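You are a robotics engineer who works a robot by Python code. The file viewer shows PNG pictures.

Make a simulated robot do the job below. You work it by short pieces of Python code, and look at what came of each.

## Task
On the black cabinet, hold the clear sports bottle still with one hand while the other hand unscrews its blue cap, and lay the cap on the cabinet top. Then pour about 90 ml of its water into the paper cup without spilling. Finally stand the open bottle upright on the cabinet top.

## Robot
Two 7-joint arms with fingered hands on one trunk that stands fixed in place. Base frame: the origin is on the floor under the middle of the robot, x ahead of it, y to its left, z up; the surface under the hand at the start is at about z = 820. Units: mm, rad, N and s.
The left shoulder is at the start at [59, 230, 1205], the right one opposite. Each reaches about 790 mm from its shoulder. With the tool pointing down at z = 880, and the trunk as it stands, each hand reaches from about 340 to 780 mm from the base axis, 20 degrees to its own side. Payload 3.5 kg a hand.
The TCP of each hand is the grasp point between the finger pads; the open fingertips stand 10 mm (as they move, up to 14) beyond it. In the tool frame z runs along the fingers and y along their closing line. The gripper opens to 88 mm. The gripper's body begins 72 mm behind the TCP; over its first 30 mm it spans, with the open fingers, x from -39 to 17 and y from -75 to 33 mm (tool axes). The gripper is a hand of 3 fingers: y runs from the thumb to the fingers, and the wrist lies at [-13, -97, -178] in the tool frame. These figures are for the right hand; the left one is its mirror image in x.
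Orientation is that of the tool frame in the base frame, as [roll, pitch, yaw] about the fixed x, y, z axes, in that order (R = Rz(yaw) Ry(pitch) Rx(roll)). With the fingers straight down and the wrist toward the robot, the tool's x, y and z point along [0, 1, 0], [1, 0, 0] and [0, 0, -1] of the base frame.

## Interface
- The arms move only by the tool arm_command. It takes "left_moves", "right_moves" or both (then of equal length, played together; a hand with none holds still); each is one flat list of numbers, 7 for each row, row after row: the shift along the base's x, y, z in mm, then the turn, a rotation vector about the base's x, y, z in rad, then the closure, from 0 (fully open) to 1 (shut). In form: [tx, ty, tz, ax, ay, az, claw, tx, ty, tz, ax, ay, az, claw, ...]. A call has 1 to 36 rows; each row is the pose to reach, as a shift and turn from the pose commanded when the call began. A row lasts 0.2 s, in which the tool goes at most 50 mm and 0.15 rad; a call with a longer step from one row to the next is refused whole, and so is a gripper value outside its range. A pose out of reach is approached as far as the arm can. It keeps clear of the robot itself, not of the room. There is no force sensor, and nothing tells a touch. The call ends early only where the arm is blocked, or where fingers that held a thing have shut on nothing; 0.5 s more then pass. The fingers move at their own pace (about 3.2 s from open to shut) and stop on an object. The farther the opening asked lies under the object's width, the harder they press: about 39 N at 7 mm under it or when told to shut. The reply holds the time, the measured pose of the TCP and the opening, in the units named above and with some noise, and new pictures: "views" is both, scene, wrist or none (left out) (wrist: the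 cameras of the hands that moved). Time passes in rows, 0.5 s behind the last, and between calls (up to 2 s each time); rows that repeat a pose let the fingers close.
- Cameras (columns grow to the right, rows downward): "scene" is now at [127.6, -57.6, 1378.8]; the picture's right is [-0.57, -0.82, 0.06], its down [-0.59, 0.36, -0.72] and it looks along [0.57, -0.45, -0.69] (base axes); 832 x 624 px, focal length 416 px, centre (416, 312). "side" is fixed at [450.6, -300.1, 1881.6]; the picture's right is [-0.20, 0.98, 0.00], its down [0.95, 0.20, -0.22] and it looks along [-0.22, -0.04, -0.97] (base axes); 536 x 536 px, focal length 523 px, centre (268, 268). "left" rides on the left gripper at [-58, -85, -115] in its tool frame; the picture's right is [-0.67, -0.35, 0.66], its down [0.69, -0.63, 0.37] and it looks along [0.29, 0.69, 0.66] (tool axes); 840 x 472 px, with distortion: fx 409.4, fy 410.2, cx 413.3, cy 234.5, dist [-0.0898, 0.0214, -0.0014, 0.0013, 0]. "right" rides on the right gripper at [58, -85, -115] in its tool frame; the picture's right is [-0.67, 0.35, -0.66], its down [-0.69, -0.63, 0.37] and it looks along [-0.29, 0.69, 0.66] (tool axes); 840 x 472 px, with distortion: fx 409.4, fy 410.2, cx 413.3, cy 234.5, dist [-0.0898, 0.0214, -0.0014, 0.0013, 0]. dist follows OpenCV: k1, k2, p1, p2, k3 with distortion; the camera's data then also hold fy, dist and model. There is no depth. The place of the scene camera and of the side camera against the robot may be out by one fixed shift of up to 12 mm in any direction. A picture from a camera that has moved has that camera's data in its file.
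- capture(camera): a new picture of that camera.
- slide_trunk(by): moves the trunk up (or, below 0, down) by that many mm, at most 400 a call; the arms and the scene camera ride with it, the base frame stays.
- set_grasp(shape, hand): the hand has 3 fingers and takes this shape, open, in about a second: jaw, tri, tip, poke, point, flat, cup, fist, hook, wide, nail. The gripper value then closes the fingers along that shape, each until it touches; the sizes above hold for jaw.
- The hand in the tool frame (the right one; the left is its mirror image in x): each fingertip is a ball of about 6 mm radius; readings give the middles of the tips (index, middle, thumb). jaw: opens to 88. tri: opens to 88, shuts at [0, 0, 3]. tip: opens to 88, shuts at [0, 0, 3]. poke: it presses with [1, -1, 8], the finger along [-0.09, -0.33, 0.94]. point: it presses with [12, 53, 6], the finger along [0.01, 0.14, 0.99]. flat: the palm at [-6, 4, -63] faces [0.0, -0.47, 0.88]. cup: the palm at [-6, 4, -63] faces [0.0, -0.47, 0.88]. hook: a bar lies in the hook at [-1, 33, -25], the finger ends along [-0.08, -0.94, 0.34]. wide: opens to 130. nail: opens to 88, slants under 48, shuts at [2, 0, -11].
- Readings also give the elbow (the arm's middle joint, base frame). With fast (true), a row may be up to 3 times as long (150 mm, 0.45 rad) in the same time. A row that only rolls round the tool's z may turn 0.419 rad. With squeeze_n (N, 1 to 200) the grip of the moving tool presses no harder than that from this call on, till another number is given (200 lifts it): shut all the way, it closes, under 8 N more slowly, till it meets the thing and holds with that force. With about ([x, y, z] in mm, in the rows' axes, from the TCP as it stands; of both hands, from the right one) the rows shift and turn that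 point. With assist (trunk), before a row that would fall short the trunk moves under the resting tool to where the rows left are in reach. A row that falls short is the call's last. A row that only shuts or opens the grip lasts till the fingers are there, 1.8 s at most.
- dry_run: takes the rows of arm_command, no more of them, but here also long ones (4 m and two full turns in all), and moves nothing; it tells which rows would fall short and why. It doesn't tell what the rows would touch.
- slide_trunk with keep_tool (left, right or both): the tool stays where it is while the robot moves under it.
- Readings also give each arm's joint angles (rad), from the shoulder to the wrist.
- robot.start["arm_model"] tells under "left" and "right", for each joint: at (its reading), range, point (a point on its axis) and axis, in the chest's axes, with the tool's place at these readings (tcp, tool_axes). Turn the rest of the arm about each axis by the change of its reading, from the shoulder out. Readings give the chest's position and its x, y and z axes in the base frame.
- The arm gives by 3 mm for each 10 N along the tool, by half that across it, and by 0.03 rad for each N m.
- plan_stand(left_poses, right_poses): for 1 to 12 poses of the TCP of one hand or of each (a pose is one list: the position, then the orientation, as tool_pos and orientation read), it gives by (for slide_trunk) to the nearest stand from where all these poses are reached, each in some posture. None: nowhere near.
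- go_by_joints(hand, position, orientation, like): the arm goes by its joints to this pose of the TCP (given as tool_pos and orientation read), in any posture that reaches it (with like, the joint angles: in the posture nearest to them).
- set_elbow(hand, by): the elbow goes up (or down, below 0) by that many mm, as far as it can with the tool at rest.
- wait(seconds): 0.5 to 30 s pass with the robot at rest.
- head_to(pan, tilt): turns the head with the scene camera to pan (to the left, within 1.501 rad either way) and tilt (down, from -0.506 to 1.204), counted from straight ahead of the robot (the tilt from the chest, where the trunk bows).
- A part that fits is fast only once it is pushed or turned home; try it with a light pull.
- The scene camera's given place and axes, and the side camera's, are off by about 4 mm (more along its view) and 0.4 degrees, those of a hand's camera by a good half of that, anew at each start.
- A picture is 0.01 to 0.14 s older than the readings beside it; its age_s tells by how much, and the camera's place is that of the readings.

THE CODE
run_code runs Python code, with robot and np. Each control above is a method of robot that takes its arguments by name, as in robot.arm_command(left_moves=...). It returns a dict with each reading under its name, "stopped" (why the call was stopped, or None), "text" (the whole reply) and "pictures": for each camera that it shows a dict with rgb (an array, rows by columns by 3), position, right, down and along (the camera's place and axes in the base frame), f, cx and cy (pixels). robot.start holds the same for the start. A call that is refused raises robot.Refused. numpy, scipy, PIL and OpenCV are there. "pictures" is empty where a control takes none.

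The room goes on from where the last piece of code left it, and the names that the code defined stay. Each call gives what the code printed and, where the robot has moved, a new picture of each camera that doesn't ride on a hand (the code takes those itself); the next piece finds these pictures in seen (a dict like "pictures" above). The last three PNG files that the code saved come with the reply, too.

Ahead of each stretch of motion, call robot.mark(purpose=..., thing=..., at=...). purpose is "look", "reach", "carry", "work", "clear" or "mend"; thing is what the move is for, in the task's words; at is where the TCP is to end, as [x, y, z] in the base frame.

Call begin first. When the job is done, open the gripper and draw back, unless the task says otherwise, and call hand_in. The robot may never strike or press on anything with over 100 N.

Request:
begin()

```text
The code runs in /workdir/runs/start0.
clock: 0.0
left_tool_pos: [401.9, -58.2, 1261.4]
left_orientation: [3.14, 0.001, 1.572]
left_width: 87.7
left_shape: jaw
left_fingertips: [[-5.6, 48.5, 2.3], [9.1, 50.2, 2.6], [0.4, -49.8, 0.5]]
left_joint angles: [2.471, 0.67, -1.456, 1.674, 2.327, -1.822, 2.105]
left_elbow: [263.3, 242.6, 1427.3]
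right_tool_pos: [355.6, -436.1, 1163.3]
right_orientation: [-3.14, -0.002, 1.571]
right_width: 87.3
right_shape: jaw
right_fingertips: [[5.0, 48.5, 2.0], [-9.3, 50.8, 2.7], [-0.1, -49.2, 0.5]]
right_joint angles: [0.848, 2.51, -0.763, 2.143, 2.466, -0.846, 0.321]
right_elbow: [-30.1, -444.5, 1380.1]
trunk travel left (down, up): [-252.0, 203.0]
chest position: [5.1, -2.4, 1176.1]
chest axes: [[0.9938, 0.0002, -0.1116], [0.0, 1.0, 0.0015], [0.1116, -0.0015, 0.9938]]
head pan, tilt: [-0.613, 0.668]
at 0 s; pictures: scene, side
```

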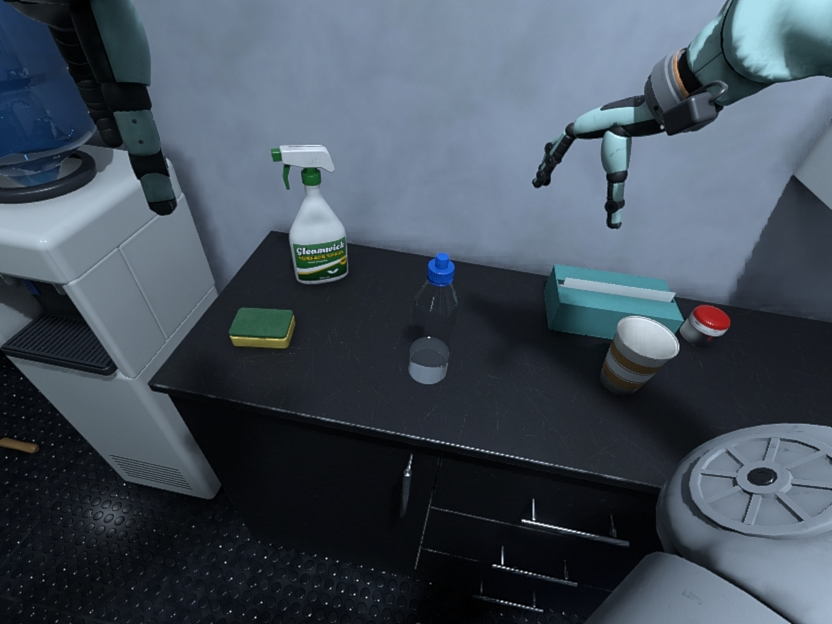

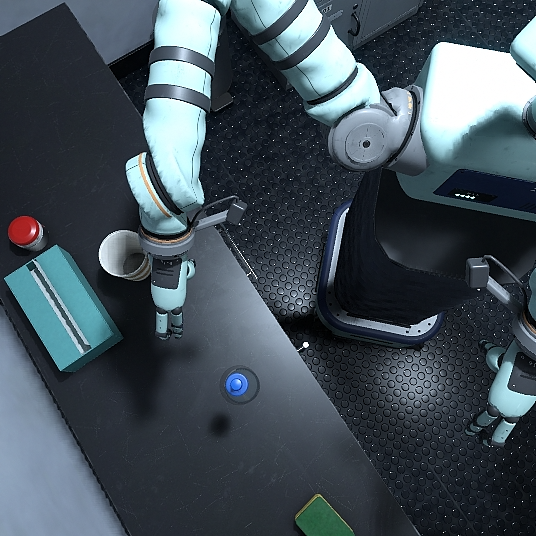

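```python
import json
from PIL import Image
print(robot.start.keys())
print(robot.start['arm_model'])
for k,v in robot.start['pictures'].items():
    print(k,{a:b for a,b in v.items() if a!='rgb'})
print([m for m in dir(robot) if not m.startswith('_')])
P={}
for c in ['scene','side','left','right']:
    r=robot.capture(camera=c)
    P[c]=r['pictures'][c]
    print(c,{a:b for a,b in P[c].items() if a!='rgb'})
def save(img,name,box=None,scale=1):
    im=Image.fromarray(np.asarray(img).astype(np.uint8))
    if box: im=im.crop(box)
    if scale!=1: im=im.resize((int(im.width*scale),int(im.height*scale)),Image.LANCZOS)
    im.save(name)
save(P['left']['rgb'],'l.png');save(P['right']['rgb'],'r.png');save(P['scene']['rgb'],'s.png',(380,230,700,410),4)
```

```text
dict_keys(['stopped', 'text', 'clock', 'left_tool_pos', 'left_orientation', 'left_width', 'left_shape', 'left_fingertips', 'left_joint angles', 'left_elbow', 'right_tool_pos', 'right_orientation', 'right_width', 'right_shape', 'right_fingertips', 'right_joint angles', 'right_elbow', 'trunk travel left (down, up)', 'chest position', 'chest axes', 'head pan, tilt', 'pictures', 'arm_model'])
{'left': {'at': [2.47121, 0.67073, -1.45473, 1.67447, 2.32635, -1.82143, 2.10504], 'range': [[-1.15192, 2.96706], [-0.40143, 2.56563], [-2.56563, 2.56563], [0.03491, 2.51327], [-2.86234, 2.86234], [-2.86234, 2.86234], [-3.00197, 3.00197]], 'point': [[37.9, 174.8, 0.8], [50.2, 231.8, 34.6], [102.4, 243.6, 107.4], [228.0, 242.8, 279.1], [251.6, 152.4, 300.9], [265.6, -41.5, 297.5], [303.4, -41.6, 257.6]], 'axis': [[0.0003, -0.9558, -0.2941], [-0.7847, -0.1825, 0.5924], [-0.5777, -0.1314, -0.8056], [0.8054, 0.0685, -0.5887], [-0.072, 0.9973, 0.0175], [-0.8851, 0.4403, -0.1511], [-0.688, 0.002, 0.7257]], 'slides': [False, False, False, False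, False, False, False], 'tcp': [381.9, -54.6, 131.7], 'tool_axes': [[-0.0003, 1.0, -0.003], [0.9936, 0.0006, 0.1127], [0.1127, -0.0029, -0.9936]]}, 'right': {'at': [0.84771, 2.50978, -0.76201, 2.14414, 2.46528, -0.84579, 0.32097], 'range': [[-1.15192, 2.96706], [-0.40143, 2.56563], [-2.56563, 2.56563], [0.03491, 2.51327], [-2.86234, 2.86234], [-2.86234, 2.86234], [-3.00197, 3.00197]], 'point': [[37.8, -171.2, 1.3], [52.7, -236.6, 7.8], [12.2, -295.2, 63.4], [-56.5, -441.9, 201.3], [37.6, -457.0, 212.7], [230.8, -444.3, 195.5], [268.6, -444.4, 155.6]], 'axis': [[-0.0007, -0.9549, 0.297], [-0.6605, -0.2226, -0.7171], [-0.4483, -0.6492, 0.6144], [0.0202, 0.6798, 0.7331], [0.9939, 0.0656, -0.0882], [0.542, -0.8222, -0.1738], [0.6876, -0.0016, -0.7261]], 'slides': [False, False, False, False, False, False, False], 'tcp': [347.0, -432.0, 29.7], 'tool_axes': [[0.0002, 1.0, -0.002], [0.9937, 0.0, 0.1121], [0.1121, -0.002, -0.9937]]}}
scene {'position': array([ 127.6,  -57.6, 1378.8]), 'right': array([-0.5711, -0.8185,  0.0629]), 'down': array([-0.5919,  0.3575, -0.7224]), 'along': array([ 0.5688, -0.4498, -0.6886]), 'f': 416.0, 'cx': 416.0, 'cy': 312.0, 'age_s': 0.052}
right {'position': array([ 268.5, -378. , 1277.2]), 'right': array([ 0.3501, -0.6718,  0.6528]), 'down': array([-0.6299, -0.6846, -0.3667]), 'along': array([ 0.6933, -0.2828, -0.6629]), 'f': 409.4, 'cx': 413.3, 'cy': 234.5, 'fy': 410.2, 'dist': array([-0.0898,  0.0214, -0.0014,  0.0013,  0.    ]), 'model': 'radial', 'age_s': 0.033}
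left {'position': array([ 316.5, -115.9, 1377.1]), 'right': array([-0.3484, -0.6698, -0.6559]), 'down': array([-0.6299,  0.6854, -0.3653]), 'along': array([ 0.6942,  0.2859, -0.6606]), 'f': 409.4, 'cx': 413.3, 'cy': 234.5, 'fy': 410.2, 'dist': array([-0.0898,  0.0214, -0.0014,  0.0013,  0.    ]), 'model': 'radial', 'age_s': 0.036}
side {'position': array([ 450.6, -300.1, 1881.6]), 'right': array([-0.2008,  0.9796,  0.    ]), 'down': array([ 0.955 ,  0.1958, -0.223 ]), 'along': array([-0.2185, -0.0448, -0.9748]), 'f': 522.8, 'cx': 268.0, 'cy': 268.0, 'age_s': 0.042}
['Refused', 'start']
scene {'position': array([ 127.6,  -57.6, 1378.8]), 'right': array([-0.5711, -0.8185,  0.0629]), 'down': array([-0.5919,  0.3575, -0.7224]), 'along': array([ 0.5688, -0.4498, -0.6886]), 'f': 416.0, 'cx': 416.0, 'cy': 312.0, 'age_s': 0.052}
side {'position': array([ 450.6, -300.1, 1881.6]), 'right': array([-0.2008,  0.9796,  0.    ]), 'down': array([ 0.955 ,  0.1958, -0.223 ]), 'along': array([-0.2185, -0.0448, -0.9748]), 'f': 522.8, 'cx': 268.0, 'cy': 268.0, 'age_s': 0.042}
left {'position': array([ 316.5, -115.9, 1377.1]), 'right': array([-0.3484, -0.6698, -0.6559]), 'down': array([-0.6299,  0.6854, -0.3653]), 'along': array([ 0.6942,  0.2859, -0.6606]), 'f': 409.4, 'cx': 413.3, 'cy': 234.5, 'fy': 410.2, 'dist': array([-0.0898,  0.0214, -0.0014,  0.0013,  0.    ]), 'model': 'radial', 'age_s': 0.036}
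right {'position': array([ 268.5, -378. , 1277.2]), 'right': array([ 0.3501, -0.6718,  0.6528]), 'down': array([-0.6299, -0.6846, -0.3667]), 'along': array([ 0.6933, -0.2828, -0.6629]), 'f': 409.4, 'cx': 413.3, 'cy': 234.5, 'fy': 410.2, 'dist': array([-0.0898,  0.0214, -0.0014,  0.0013,  0.    ]), 'model': 'radial', 'age_s': 0.033}
at 0 s; pictures: l.png, r.png, s.png
```

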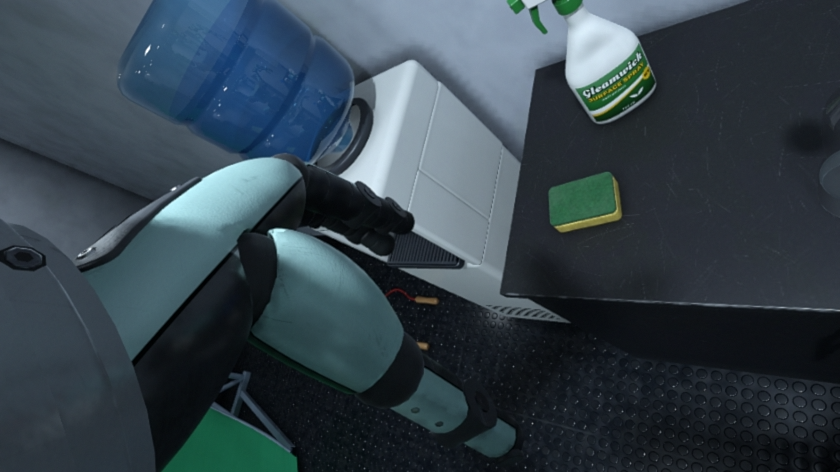

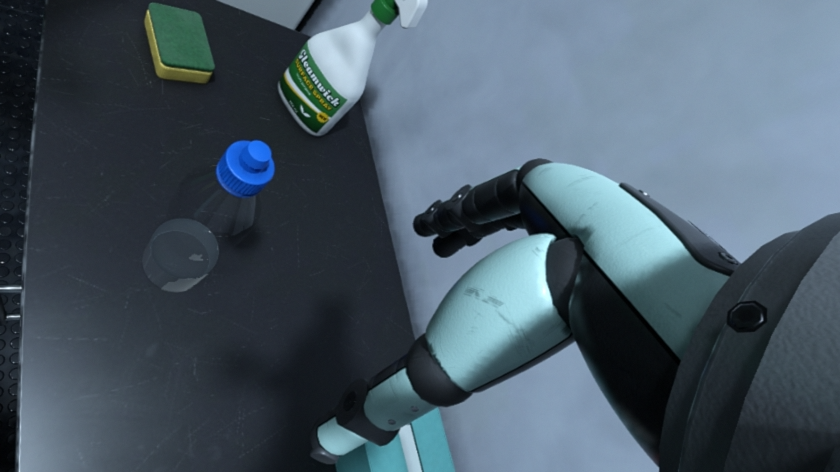

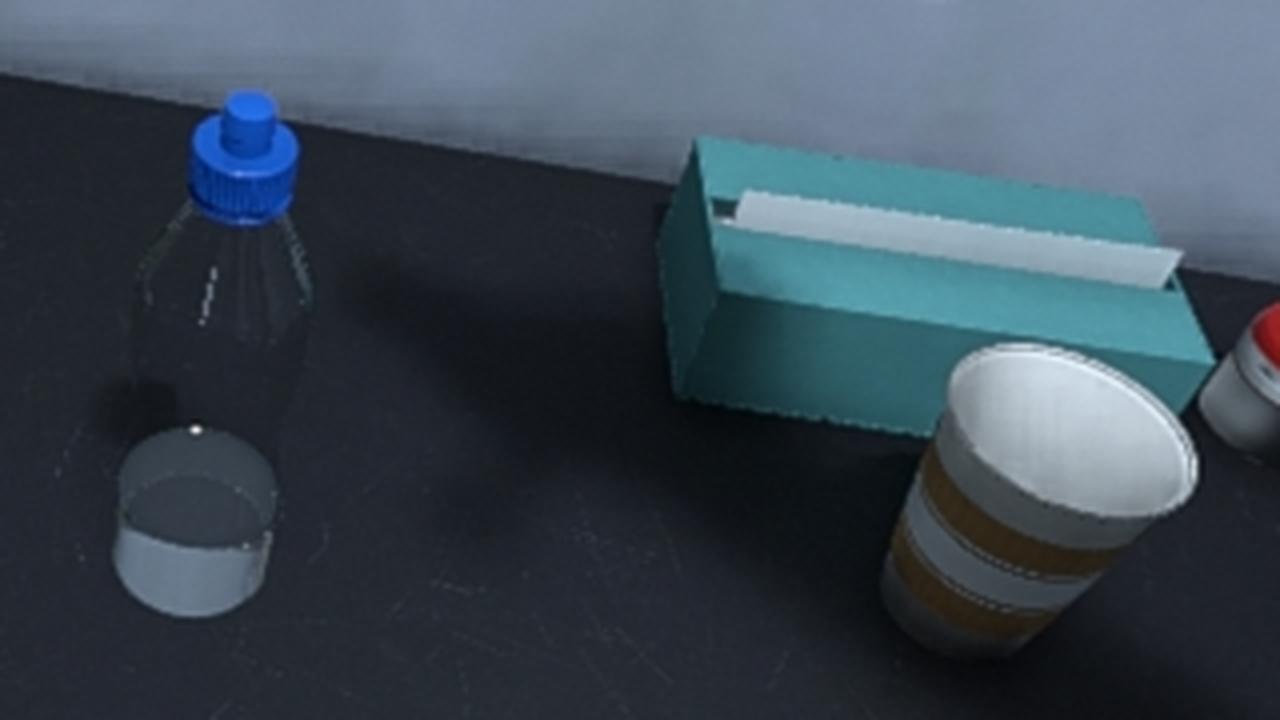

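```python
import cv2
from scipy.spatial.transform import Rotation as Rot
from scipy.optimize import least_squares
np.set_printoptions(precision=3,suppress=True,linewidth=160)
def cap(c,n=1):
    ims=[]
    for i in range(n):
        p=robot.capture(camera=c)['pictures'][c]; ims.append(p['rgb'].astype(float))
    p=dict(p); p['rgb']=np.mean(ims,0); return p
def Kd(p):
    K=np.array([[p['f'],0,p['cx']],[0,p.get('fy',p['f']),p['cy']],[0,0,1.]]); return K,np.array(p.get('dist',np.zeros(5)),float)
def Rc(p):
    M=np.array([p['right'],p['down'],p['along']]);u,s,vt=np.linalg.svd(M);return u@vt
def proj(p,X):
    X=np.atleast_2d(X).astype(float);K,d=Kd(p)
    Xc=(X-p['position'])@Rc(p).T
    return cv2.projectPoints(Xc,np.zeros(3),np.zeros(3),K,d)[0].reshape(-1,2)
def ray(p,u,v):
    K,d=Kd(p);x=cv2.undistortPoints(np.array([[[u,v]]],float),K,d).ravel()
    r=Rc(p).T@np.array([x[0],x[1],1]);return r/np.linalg.norm(r)
def onz(p,u,v,z):
    r=ray(p,u,v);return p['position']+r*(z-p['position'][2])/r[2]
def tri(obs):
    A=np.zeros((3,3));b=np.zeros(3)
    for p,u,v in obs:
        r=ray(p,u,v);M=np.eye(3)-np.outer(r,r);A+=M;b+=M@p['position']
    X=np.linalg.solve(A,b)
    return X,[float(np.round(np.linalg.norm(np.cross(X-p['position'],ray(p,u,v))),1)) for p,u,v in obs]
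def zoom(p,name,box,scale,gam=1.0,gain=1.0,over=None):
    a=np.clip((np.asarray(p['rgb'],float)/255*gain),0,1)**gam*255
    a=a[box[1]:box[3],box[0]:box[2]]
    a=cv2.resize(a.astype(np.float32),None,fx=scale,fy=scale,interpolation=cv2.INTER_CUBIC)
    a=np.ascontiguousarray(np.clip(a,0,255).astype(np.uint8))
    st=10 if scale>=5 else (20 if scale>=2.5 else 50)
    for u in range((box[0]//st+1)*st,box[2],st):
        x=int((u-box[0]+.5)*scale);cv2.line(a,(x,0),(x,8),(255,255,0),1);cv2.putText(a,str(u),(x-12,20),0,0.35,(255,255,0),1)
    for v in range((box[1]//st+1)*st,box[3],st):
        y=int((v-box[1]+.5)*scale);cv2.line(a,(0,y),(8,y),(255,255,0),1);cv2.putText(a,str(v),(10,y+4),0,0.35,(255,255,0),1)
    if over is not None:
        for q in proj(p,over):
            x=(q[0]-box[0]+.5)*scale;y=(q[1]-box[1]+.5)*scale
            if 0<=x<a.shape[1] and 0<=y<a.shape[0]: cv2.circle(a,(int(x),int(y)),1,(255,0,0),-1)
    if name: Image.fromarray(a).save(name)
    return a
P0={c:cap(c,8) for c in ['scene','side','left','right']}
zoom(P0['scene'],'a.png',(390,240,480,395),7,0.6,1.5)
zoom(P0['right'],'b.png',(125,125,295,305),6,0.7,1.5)
zoom(P0['side'],'c.png',(85,215,275,415),5,0.7,1.2)
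```

```text
at 0 s; pictures: a.png, b.png, c.png
```

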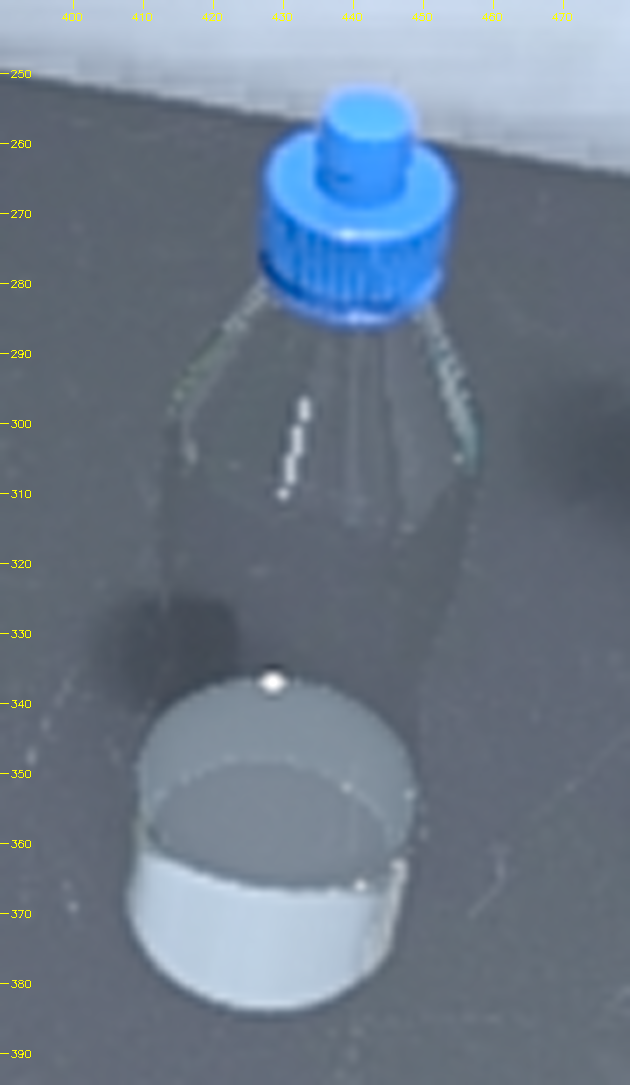

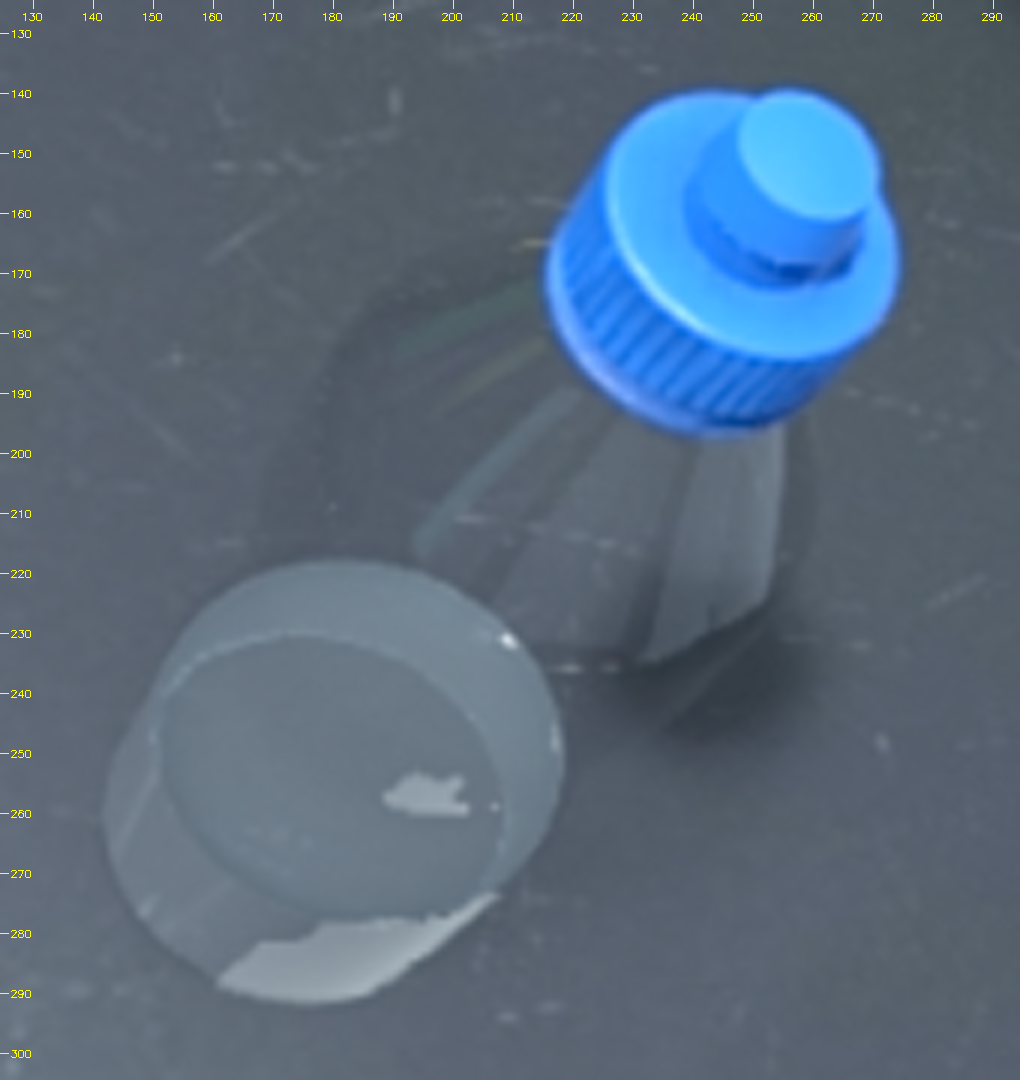

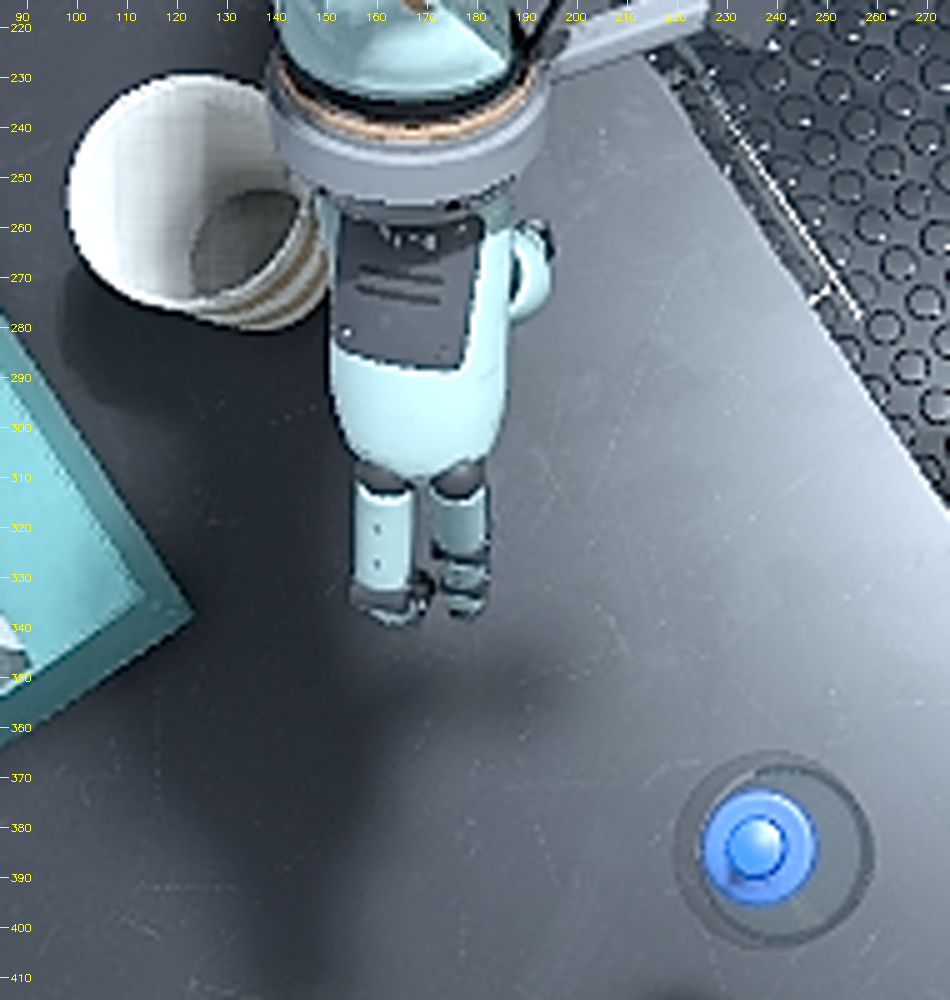

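```python
S,D,L,Rr=P0['scene'],P0['side'],P0['left'],P0['right']
print(tri([(S,442.2,256),(Rr,259.5,150.3),(D,235.7,384)]))
print(tri([(S,442.2,256),(Rr,259.5,150.3)]))
print(tri([(D,235.7,384),(Rr,259.5,150.3)]))
print(tri([(D,235.7,384),(S,442.2,256)]))
zoom(S,'a.png',(140,220,360,400),5,0.7,1.2)
zoom(L,'b.png',(490,50,680,310),4,0.7,1.2)
a=zoom(Rr,None,(130,0,230,95),6,0.7,1.2);b=zoom(D,None,(280,441,380,536),6,0.7,1.2)
Image.fromarray(np.hstack([a,b])).save('c.png')
```

```text
(array([ 452.802, -349.314, 1062.245]), [3.8, 5.5, 2.5])
(array([ 447.357, -347.677, 1066.814]), [3.9, 3.9])
(array([ 454.871, -348.383, 1052.294]), [1.9, 1.9])
(array([ 454.729, -350.001, 1065.531]), [0.8, 0.8])
at 0 s; pictures: a.png, b.png, c.png
```

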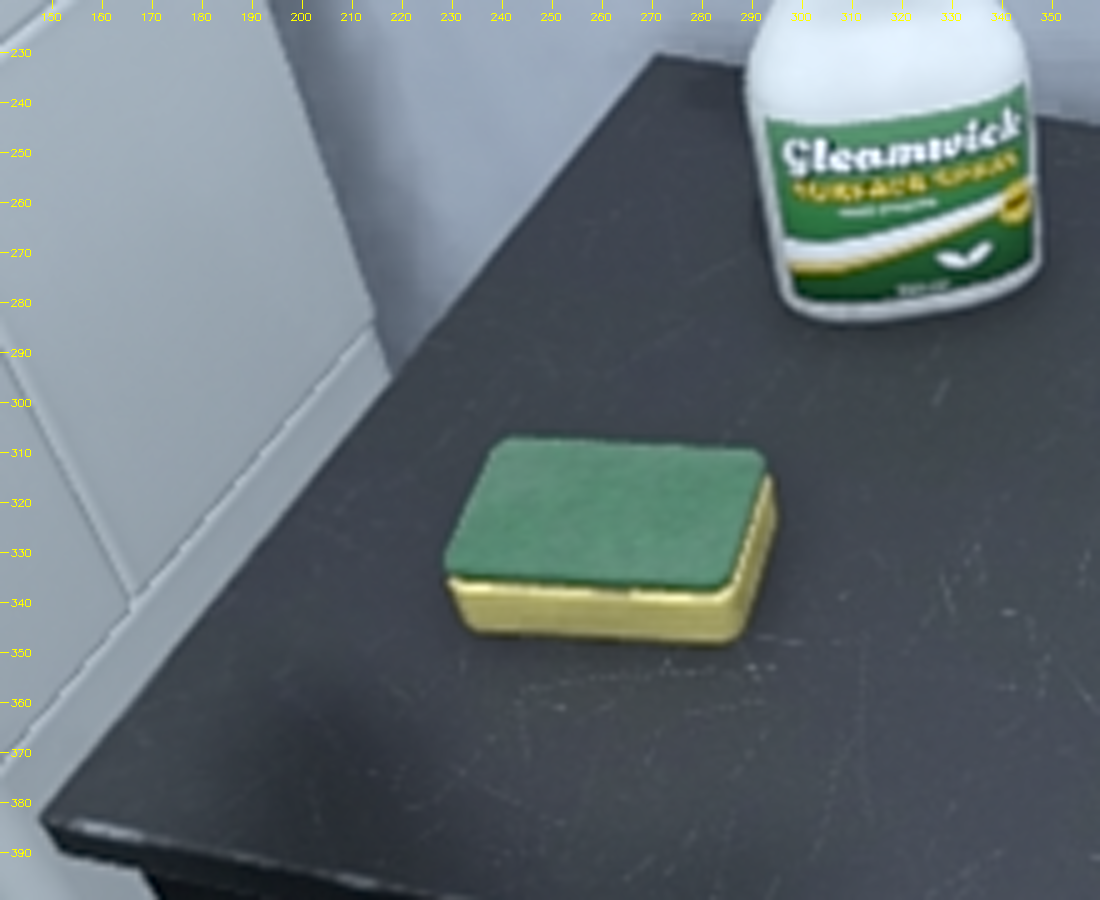

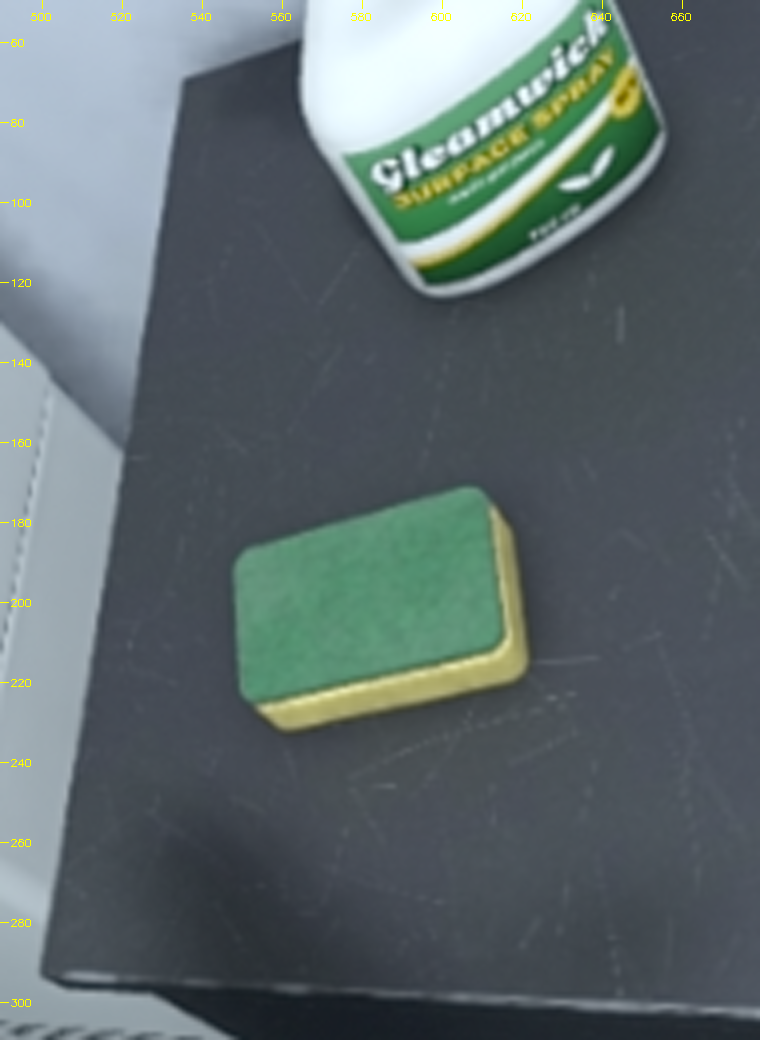

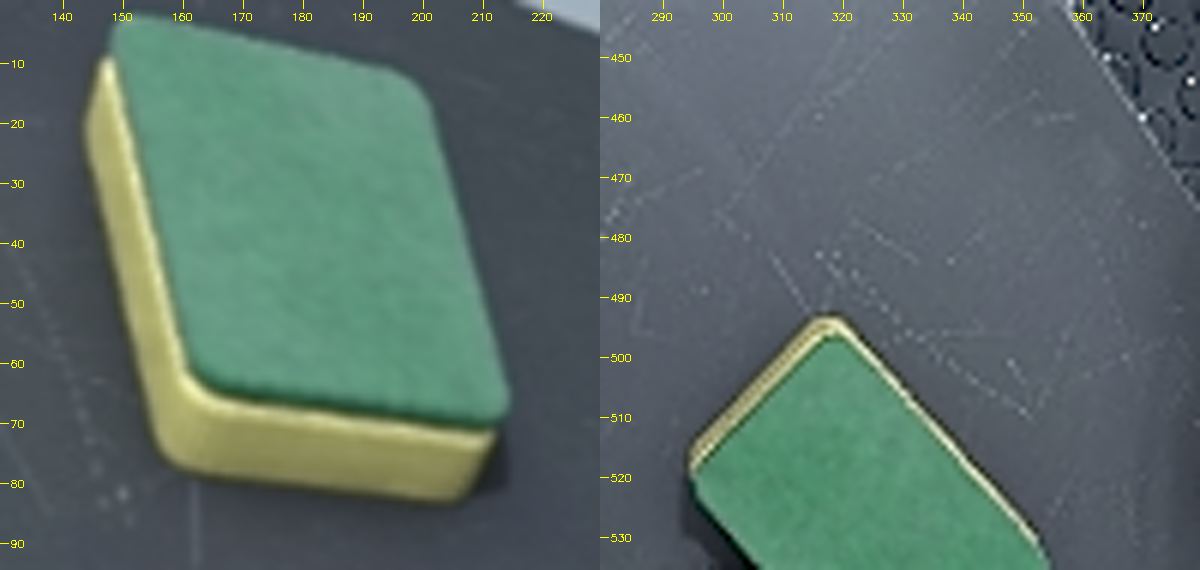

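```python
st=robot.start
def RT(s,h): return Rot.from_euler('xyz',s[h+'_orientation']).as_matrix(),np.array(s[h+'_tool_pos'],float)
def tips(s,h):
    R,t=RT(s,h);return np.array(s[h+'_fingertips'])@R.T+t
T=np.vstack([tips(st,'left'),tips(st,'right')]);print(T)
for n,p in P0.items(): print(n,proj(p,T))
a=zoom(S,None,(520,140,640,240),6,0.7,1.2,T);b=zoom(S,None,(120,140,200,240),6,0.7,1.2,T)
Image.fromarray(np.hstack([a,b])).save('a.png')
a=zoom(D,None,(450,330,536,460),6,0.7,1.2,T);b=zoom(D,None,(0,240,130,370+0),6,0.7,1.2,T)
Image.fromarray(np.hstack([a,b])).save('b.png')
a=zoom(S,None,(535,255,735,400),5,0.7,1.2,T);b=zoom(Rr,None,(270,0,350,145),5,0.7,1.2,T)
Image.fromarray(np.hstack([a,b])).save('c.png')
```

```text
[[ 450.41   -63.744 1259.183]
 [ 452.093  -49.042 1258.871]
 [ 352.1    -57.861 1260.82 ]
 [ 404.096 -431.086 1161.233]
 [ 406.398 -445.384 1160.501]
 [ 306.399 -436.209 1162.878]]
scene [[126.767 146.596]
 [100.229 150.265]
 [146.527 216.992]
 [533.425 189.409]
 [540.324 186.384]
 [608.032 227.754]]
side [[471.07  430.138]
 [483.664 434.333]
 [486.255 345.939]
 [181.399 333.948]
 [170.982 333.552]
 [194.082 265.123]]
left [[    403.957     222.296]
 [    382.373     242.216]
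 [    497.83      436.713]
 [   3446.017   -1582.602]
 [   4203.184   -2098.307]
 [ 443035.869 -166683.773]]
right [[ -76105.53  -155480.886]
 [-127253.861 -253265.43 ]
 [4177698.962 5662417.421]
 [    429.675     220.062]
 [    450.315     238.905]
 [    338.484     429.77 ]]
at 0 s; pictures: a.png, b.png, c.png
```

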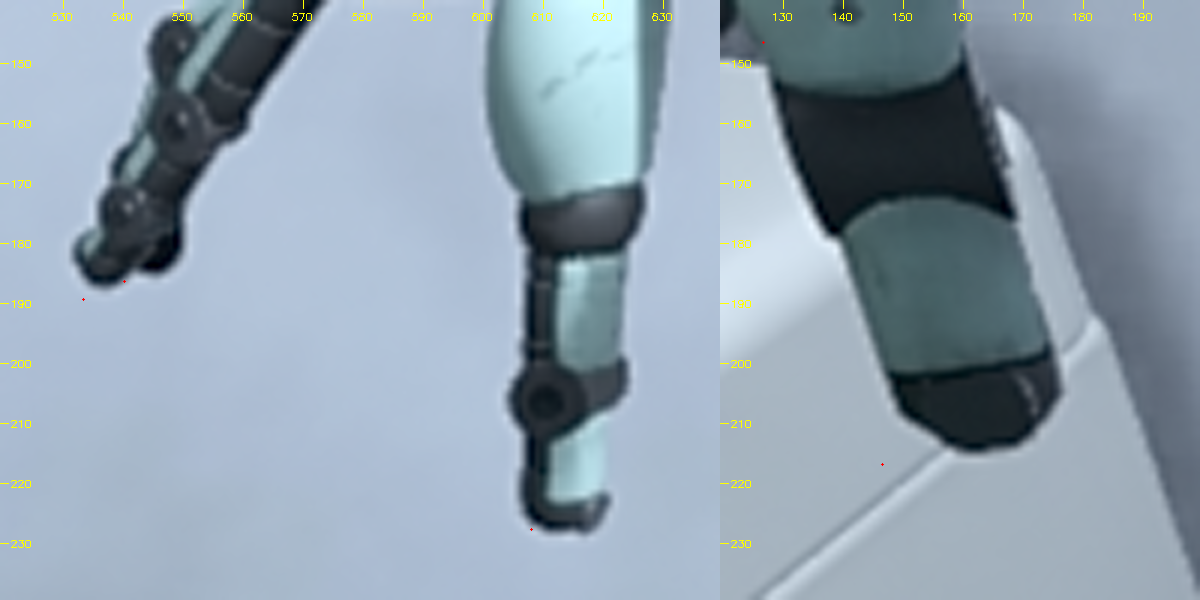

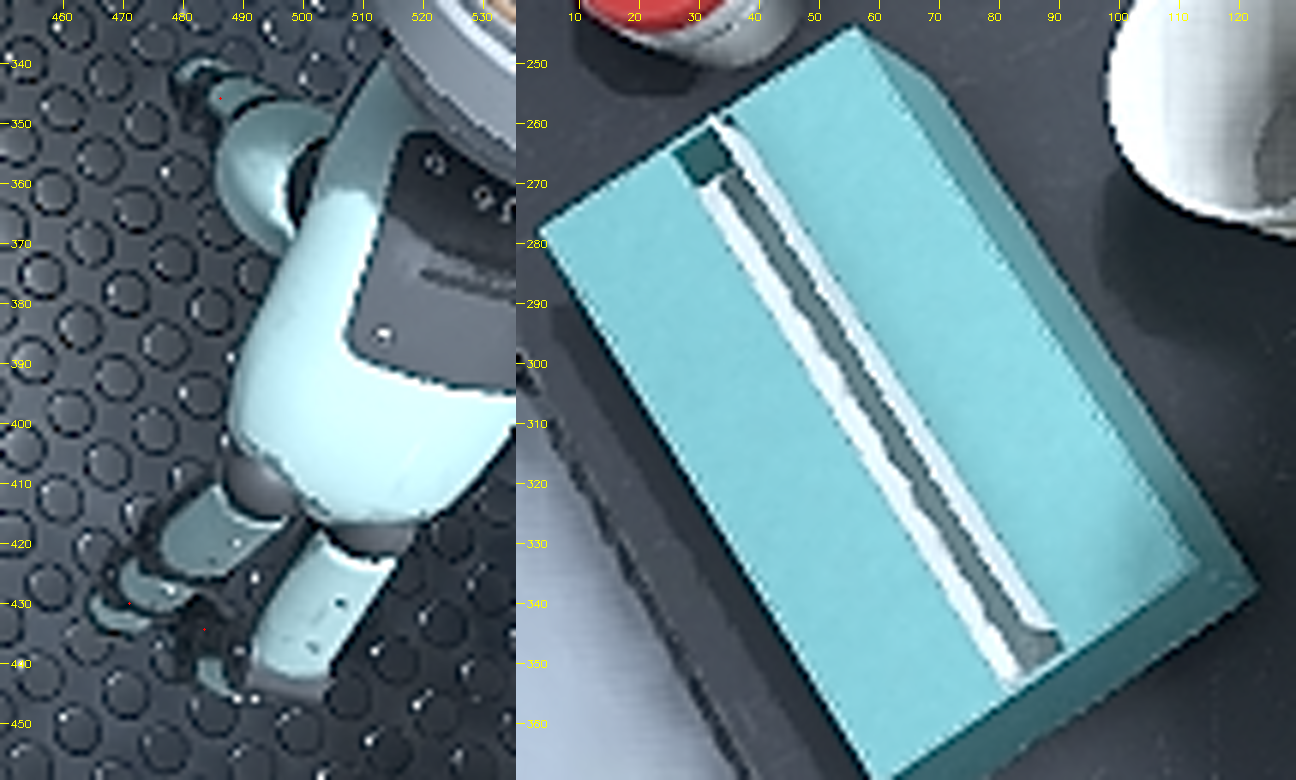

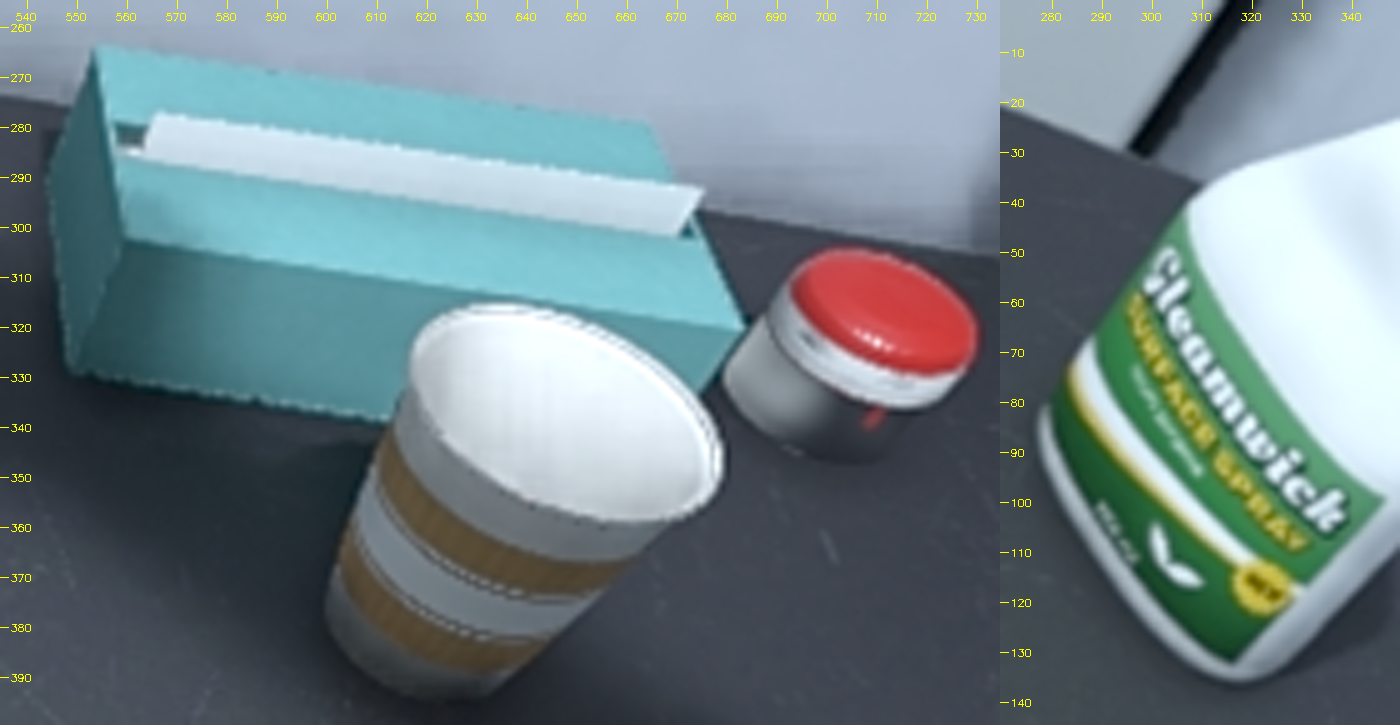

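```python
def adj(p,x):
    q=dict(p);M=Rc(p);dR=Rot.from_rotvec(x[3:6]).as_matrix()
    q['position']=np.array(p['position'])+M.T@x[:3]; M2=dR@M
    q['right'],q['down'],q['along']=M2;return q
cams=['scene','side','left','right']
lm={'captop':{'scene':(442.2,256),'right':(259.5,150.3),'side':(235.7,384)},
'leaf':{'scene':(332.8,272.7),'left':(636.5,96.7),'right':(303,115.5)},
'new':{'scene':(342.8,260),'left':(646,72),'right':(322,117)},
'lab':{'scene':(292.6,243),'left':(575,87.5),'right':(306.8,40.5)},
'cornF':{'scene':(147.5,383),'left':(499.7,292.5)},
'cornB':{'scene':(270.8,230.3),'left':(535.5,69)},
'sp1':{'scene':(284.8,335.3),'left':(614,210.3),'right':(162.5,62),'side':(318.3,496.7)},
'sp2':{'scene':(292,309.8),'left':(609.3,171.5),'right':(213.8,68),'side':(294.8,520.8)},
'sp3':{'scene':(229.3,332.8),'left':(551,223.5),'right':(149.2,2.2)},
'sp4':{'scene':(239,307.3),'left':(549,187.5),'right':(199,13)},
'tb1':{'scene':(559.3,302),'side':(113.5,333.5)},
'tb2':{'scene':(683.8,320),'side':(56,243.5)},
'tb3':{'scene':(664.5,279.3),'side':(3.2,278)},
'tb4':{'scene':(548.5,329),'side':(123.3,337.6)},
'tb5':{'scene':(553.7,263.3),'side':(59.8,371)},
}
known=[(T[3],'scene',(537.3,181.5),1.5),(T[4],'scene',(545,179),1.5),(T[5],'scene',(613,221),2),(T[2],'scene',(161,201),3),
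(T[0],'side',(470,429.5),1.5),(T[2],'side',(483.5,344.5),1.5),(T[3],'side',(178,333.5),1.5),(T[4],'side',(167.5,333),2)]
names=list(lm)
X0=np.array([tri([(P0[c],*uv) for c,uv in lm[n].items()])[0] for n in names])
def res(x):
    C={c:adj(P0[c],x[6*i:6*i+6]) for i,c in enumerate(cams)};X=x[24:].reshape(-1,3);r=[]
    for i,c in enumerate(cams):
        sp,sr=(7,.006) if i<2 else (2,.004)
        r+=list(x[6*i:6*i+3]/sp)+list(x[6*i+3:6*i+6]/sr)
    for n,Xi in zip(names,X):
        for c,uv in lm[n].items(): r+=list((proj(C[c],Xi)[0]-uv)/0.6)
    for Xi,c,uv,s in known: r+=list((proj(C[c],Xi)[0]-uv)/s)
    z=[X[names.index(n),2] for n in ['cornF','cornB','tb4']]
    r+=[z[0]-z[1],z[1]-z[2]]
    return np.array(r)
sol=least_squares(res,np.r_[np.zeros(24),X0.ravel()],x_scale='jac')
CAL={c:sol.x[6*i:6*i+6] for i,c in enumerate(cams)};print(CAL,sol.cost)
for n,Xi in zip(names,sol.x[24:].reshape(-1,3)):print(n,Xi)
C0={c:adj(P0[c],CAL[c]) for c in cams}
for c in cams: print(c,C0[c]['position']-P0[c]['position'])
```

```text
{'scene': array([-4.138,  7.364, -3.011,  0.005,  0.002,  0.005]), 'side': array([ 2.711,  2.818,  2.669, -0.002, -0.001, -0.   ]), 'left': array([-0.118, -0.305, -0.636,  0.   , -0.001, -0.001]), 'right': array([ 0.33 , -1.128, -0.147, -0.002, -0.004, -0.004])} 15.52859006574048
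captop [ 455.385 -346.314 1054.827]
leaf [ 747.467 -315.679  834.052]
new [ 741.328 -338.906  865.081]
lab [ 770.073 -252.82   917.352]
cornF [665.884  43.492 816.079]
cornB [ 984.471 -274.335  816.137]
sp1 [ 622.042 -166.235  847.475]
sp2 [ 671.506 -201.321  850.167]
sp3 [674.674 -91.956 848.541]
sp4 [ 727.145 -126.255  847.837]
tb1 [ 411.575 -601.654  887.879]
tb2 [ 263.276 -759.327  888.641]
tb3 [ 349.648 -841.043  885.711]
tb4 [ 412.13  -602.778  816.265]
tb5 [ 497.866 -682.107  887.035]
scene [-3.709  7.374 -3.507]
side [ 1.563  3.088 -3.23 ]
left [-0.208 -0.311  0.609]
right [0.725 0.592 0.727]
at 0 s; pictures: none, as the robot has not moved
```

```python
S,D,L,Rr=[C0[c] for c in cams]
def circ(c,r,n=90,ax=(0,0,1)):
    ax=np.array(ax,float);ax/=np.linalg.norm(ax);a=np.cross(ax,[0.3,1,0.01]);a/=np.linalg.norm(a);b=np.cross(ax,a)
    t=np.linspace(0,2*np.pi,n,endpoint=False);return np.array(c)+r*(np.outer(np.cos(t),a)+np.outer(np.sin(t),b))
def zp(pts,o,s): return np.array(pts,float)/s+np.array(o)-.5
def fitc(obs,x0,fix=None):
    def f(x):
        r=[]
        for p,pts in obs:
            q=proj(p,circ(x[:3],x[3],720));
            r+=[cv2.pointPolygonTest(q.astype(np.float32).reshape(-1,1,2),(float(u),float(v)),True) for u,v in pts]
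        if fix: r+=[(x[i]-v)*w for i,(v,w) in fix.items()]
        return np.array(r)
    s=least_squares(f,x0,diff_step=1e-4);return s.x,np.round(np.sqrt(np.mean(s.fun**2)),2)
zs=lambda p:zp(p,(390,240),7);zr=lambda p:zp(p,(125,125),6);zd=lambda p:zp(p,(85,215),5);zs2=lambda p:zp(p,(535,255),5)
ws=fitc([(S,zs([(270,676),(138,775),(417,795),(290,888),(200,876),(180,705),(370,712)])),(Rr,zr([(345,559),(565,755),(380,918),(230,598),(480,610),(540,675),(510,875),(260,886)]))],[455,-346,860,30]);print('water top',ws)
wb=fitc([(S,zs([(265,1010),(128,900),(180,985),(350,985),(260,760)])),(Rr,zr([(103,815),(315,1004),(300,634),(505,815),(170,945),(440,682),(200,660)]))],[455,-346,820,30]);print('water bottom',wb)
ct=fitc([(S,zs([(264,180),(456,190),(360,238),(290,138),(430,146)])),(Rr,zr([(605,185),(715,91),(899,262),(790,360),(660,300),(640,118),(870,328)])),(D,zd([(702,847),(817,847),(759,789),(759,905)]))],[455,-346,1040,18]);print('cap top',ct)
cb=fitc([(S,zs([(355,327),(261,258),(300,313),(415,310),(443,272)])),(Rr,zr([(546,272),(720,437),(600,382),(650,419),(790,418),(560,330)]))],[455,-346,1020,18],{0:(ct[0][0],1),1:(ct[0][1],1)});print('cap bottom',cb)
nt=fitc([(S,zs([(322,113),(414,117),(368,87),(368,143)])),(Rr,zr([(738,142),(790,89),(880,170),(825,220)]))],[455,-346,1055,9]);print('nozzle top',nt)
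cr=fitc([(S,zs2([(409,365),(505,304),(724,455),(635,523),(500,480),(640,346),(440,428),(690,510)])),(D,zd([(67,200),(190,74),(100,112),(100,278),(190,313),(260,92)]))],[300,-560,930,45]);print('cup rim',cr)
cbo=fitc([(S,zs2([(325,605),(350,662),(400,692),(450,699),(490,688)])),(D,zd([(260,330),(300,318),(325,292)]))],[300,-560,817,30],{2:(817,1)});print('cup bottom',cbo)
O=np.vstack([circ(x[0][:3],x[0][3]) for x in [ws,wb,ct,cb,nt,cr,cbo]])
zoom(S,'a.png',(390,240,690,405),4.5,0.6,1.5,O)
zoom(Rr,'b.png',(125,125,295,305),6,0.7,1.5,O)
a=P0['scene']['rgb'][270:395,395:470].mean(2);a=cv2.resize(a,None,fx=8,fy=8,interpolation=cv2.INTER_CUBIC);m=np.median(a)
Image.fromarray(np.clip((a-m)*14+128,0,255).astype(np.uint8)).save('c.png')
```

```text
water top (array([ 458.444, -346.257,  863.043,   31.768]), np.float64(0.65))
water bottom (array([ 459.033, -346.753,  823.354,   34.397]), np.float64(1.1))
cap top (array([ 455.28 , -346.396, 1039.747,   17.419]), np.float64(0.43))
cap bottom (array([ 455.624, -346.414, 1018.857,   17.401]), np.float64(0.41))
nozzle top (array([ 455.849, -346.283, 1054.492,    8.331]), np.float64(0.17))
cup rim (array([ 262.959, -613.926,  929.907,   45.754]), np.float64(0.36))
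cup bottom (array([ 133.714,  412.556,  816.387, 1016.638]), np.float64(4.37))
at 0 s; pictures: a.png, b.png, c.png
```

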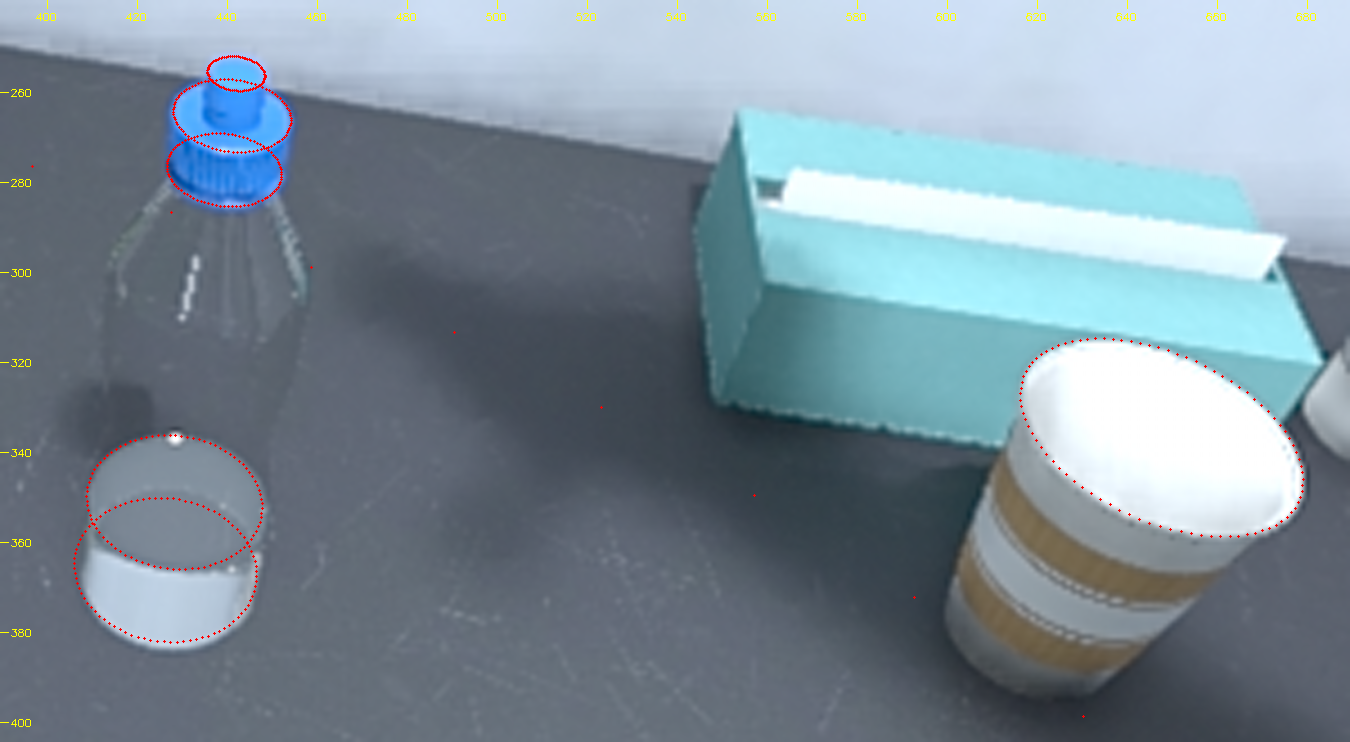

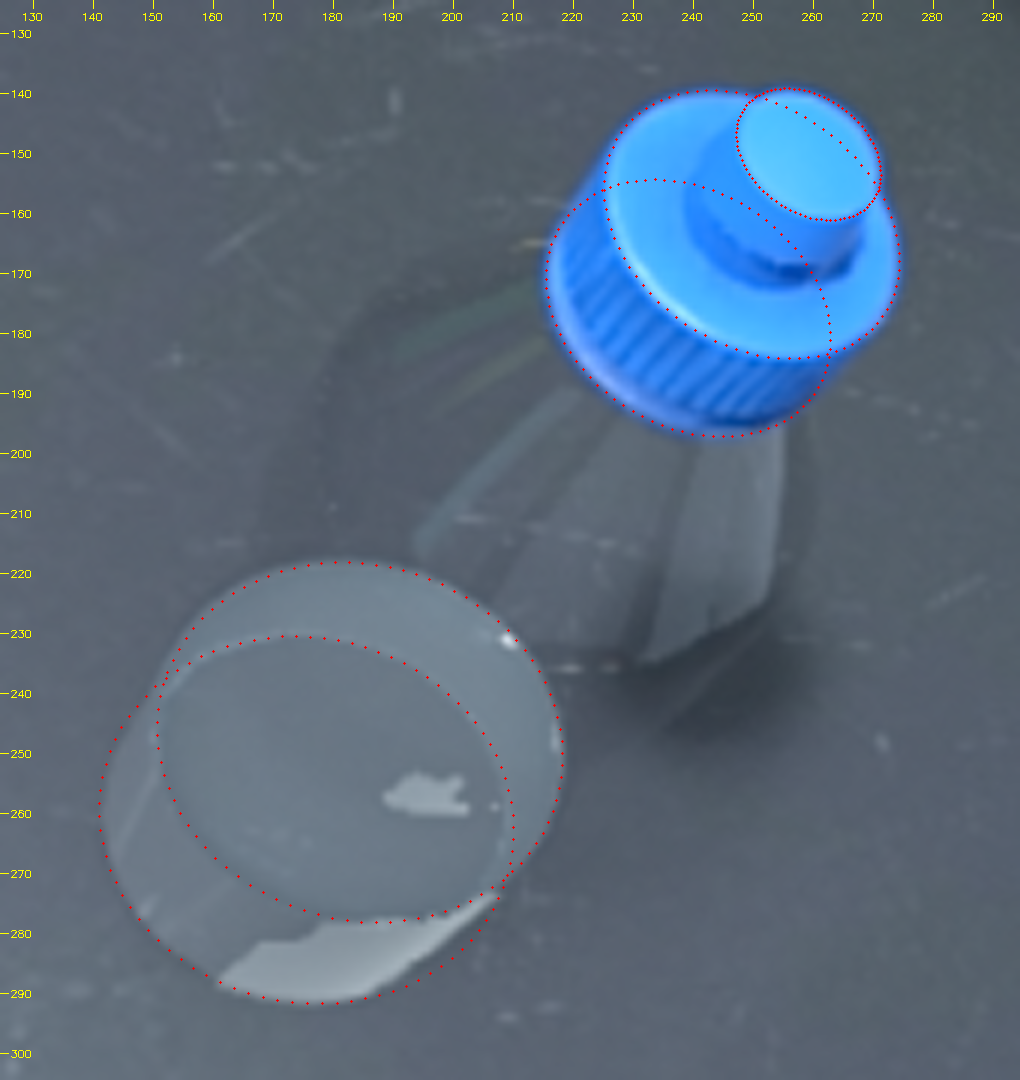

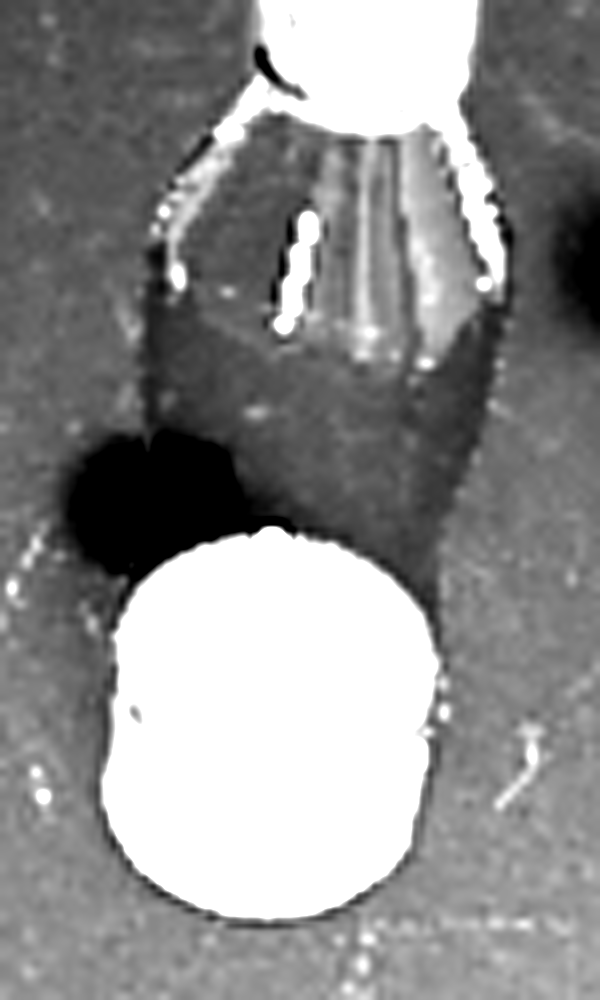

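```python
S2=adj(cap('scene',30),CAL['scene']);R2=adj(cap('right',30),CAL['right']);L2=adj(cap('left',15),CAL['left'])
B=np.array([456.5,-346.4,817.])
def rect(p,B,sc=4,w=55,z0=-40,z1=250,gain=10):
    d=B[:2]-p['position'][:2];d/=np.linalg.norm(d);s=np.array([d[1],-d[0],0])
    xs=np.arange(-w,w,1/sc);zz=np.arange(z1,z0,-1/sc)
    X=B+xs[None,:,None]*s+zz[:,None,None]*np.array([0,0,1.])
    q=proj(p,X.reshape(-1,3)).reshape(len(zz),len(xs),2).astype(np.float32)
    a=cv2.remap(p['rgb'].mean(2).astype(np.float32),q[...,0],q[...,1],cv2.INTER_CUBIC)
    a=np.clip(128+100*np.arctan((a-np.median(a))*gain/100),0,255).astype(np.uint8);a=np.ascontiguousarray(np.dstack([a]*3))
    for z in range(0,z1,20):
        y=int((z1-z)*sc);cv2.putText(a,str(z),(0,y+4),0,.4,(255,255,0),1)
        for x in range(-40,41,10): cv2.circle(a,(int((x+w)*sc),y),1,(255,0,0),-1)
    return a
Image.fromarray(np.hstack([rect(S2,B,gain=18),rect(R2,B,gain=14),rect(L2,B,gain=14)])).save('a.png')
zoom(D,'b.png',(210,355,270,415),14,1,1,np.vstack([circ(B+[0,0,150],34,40)]))
```

```text
at 0 s; pictures: a.png, b.png
```

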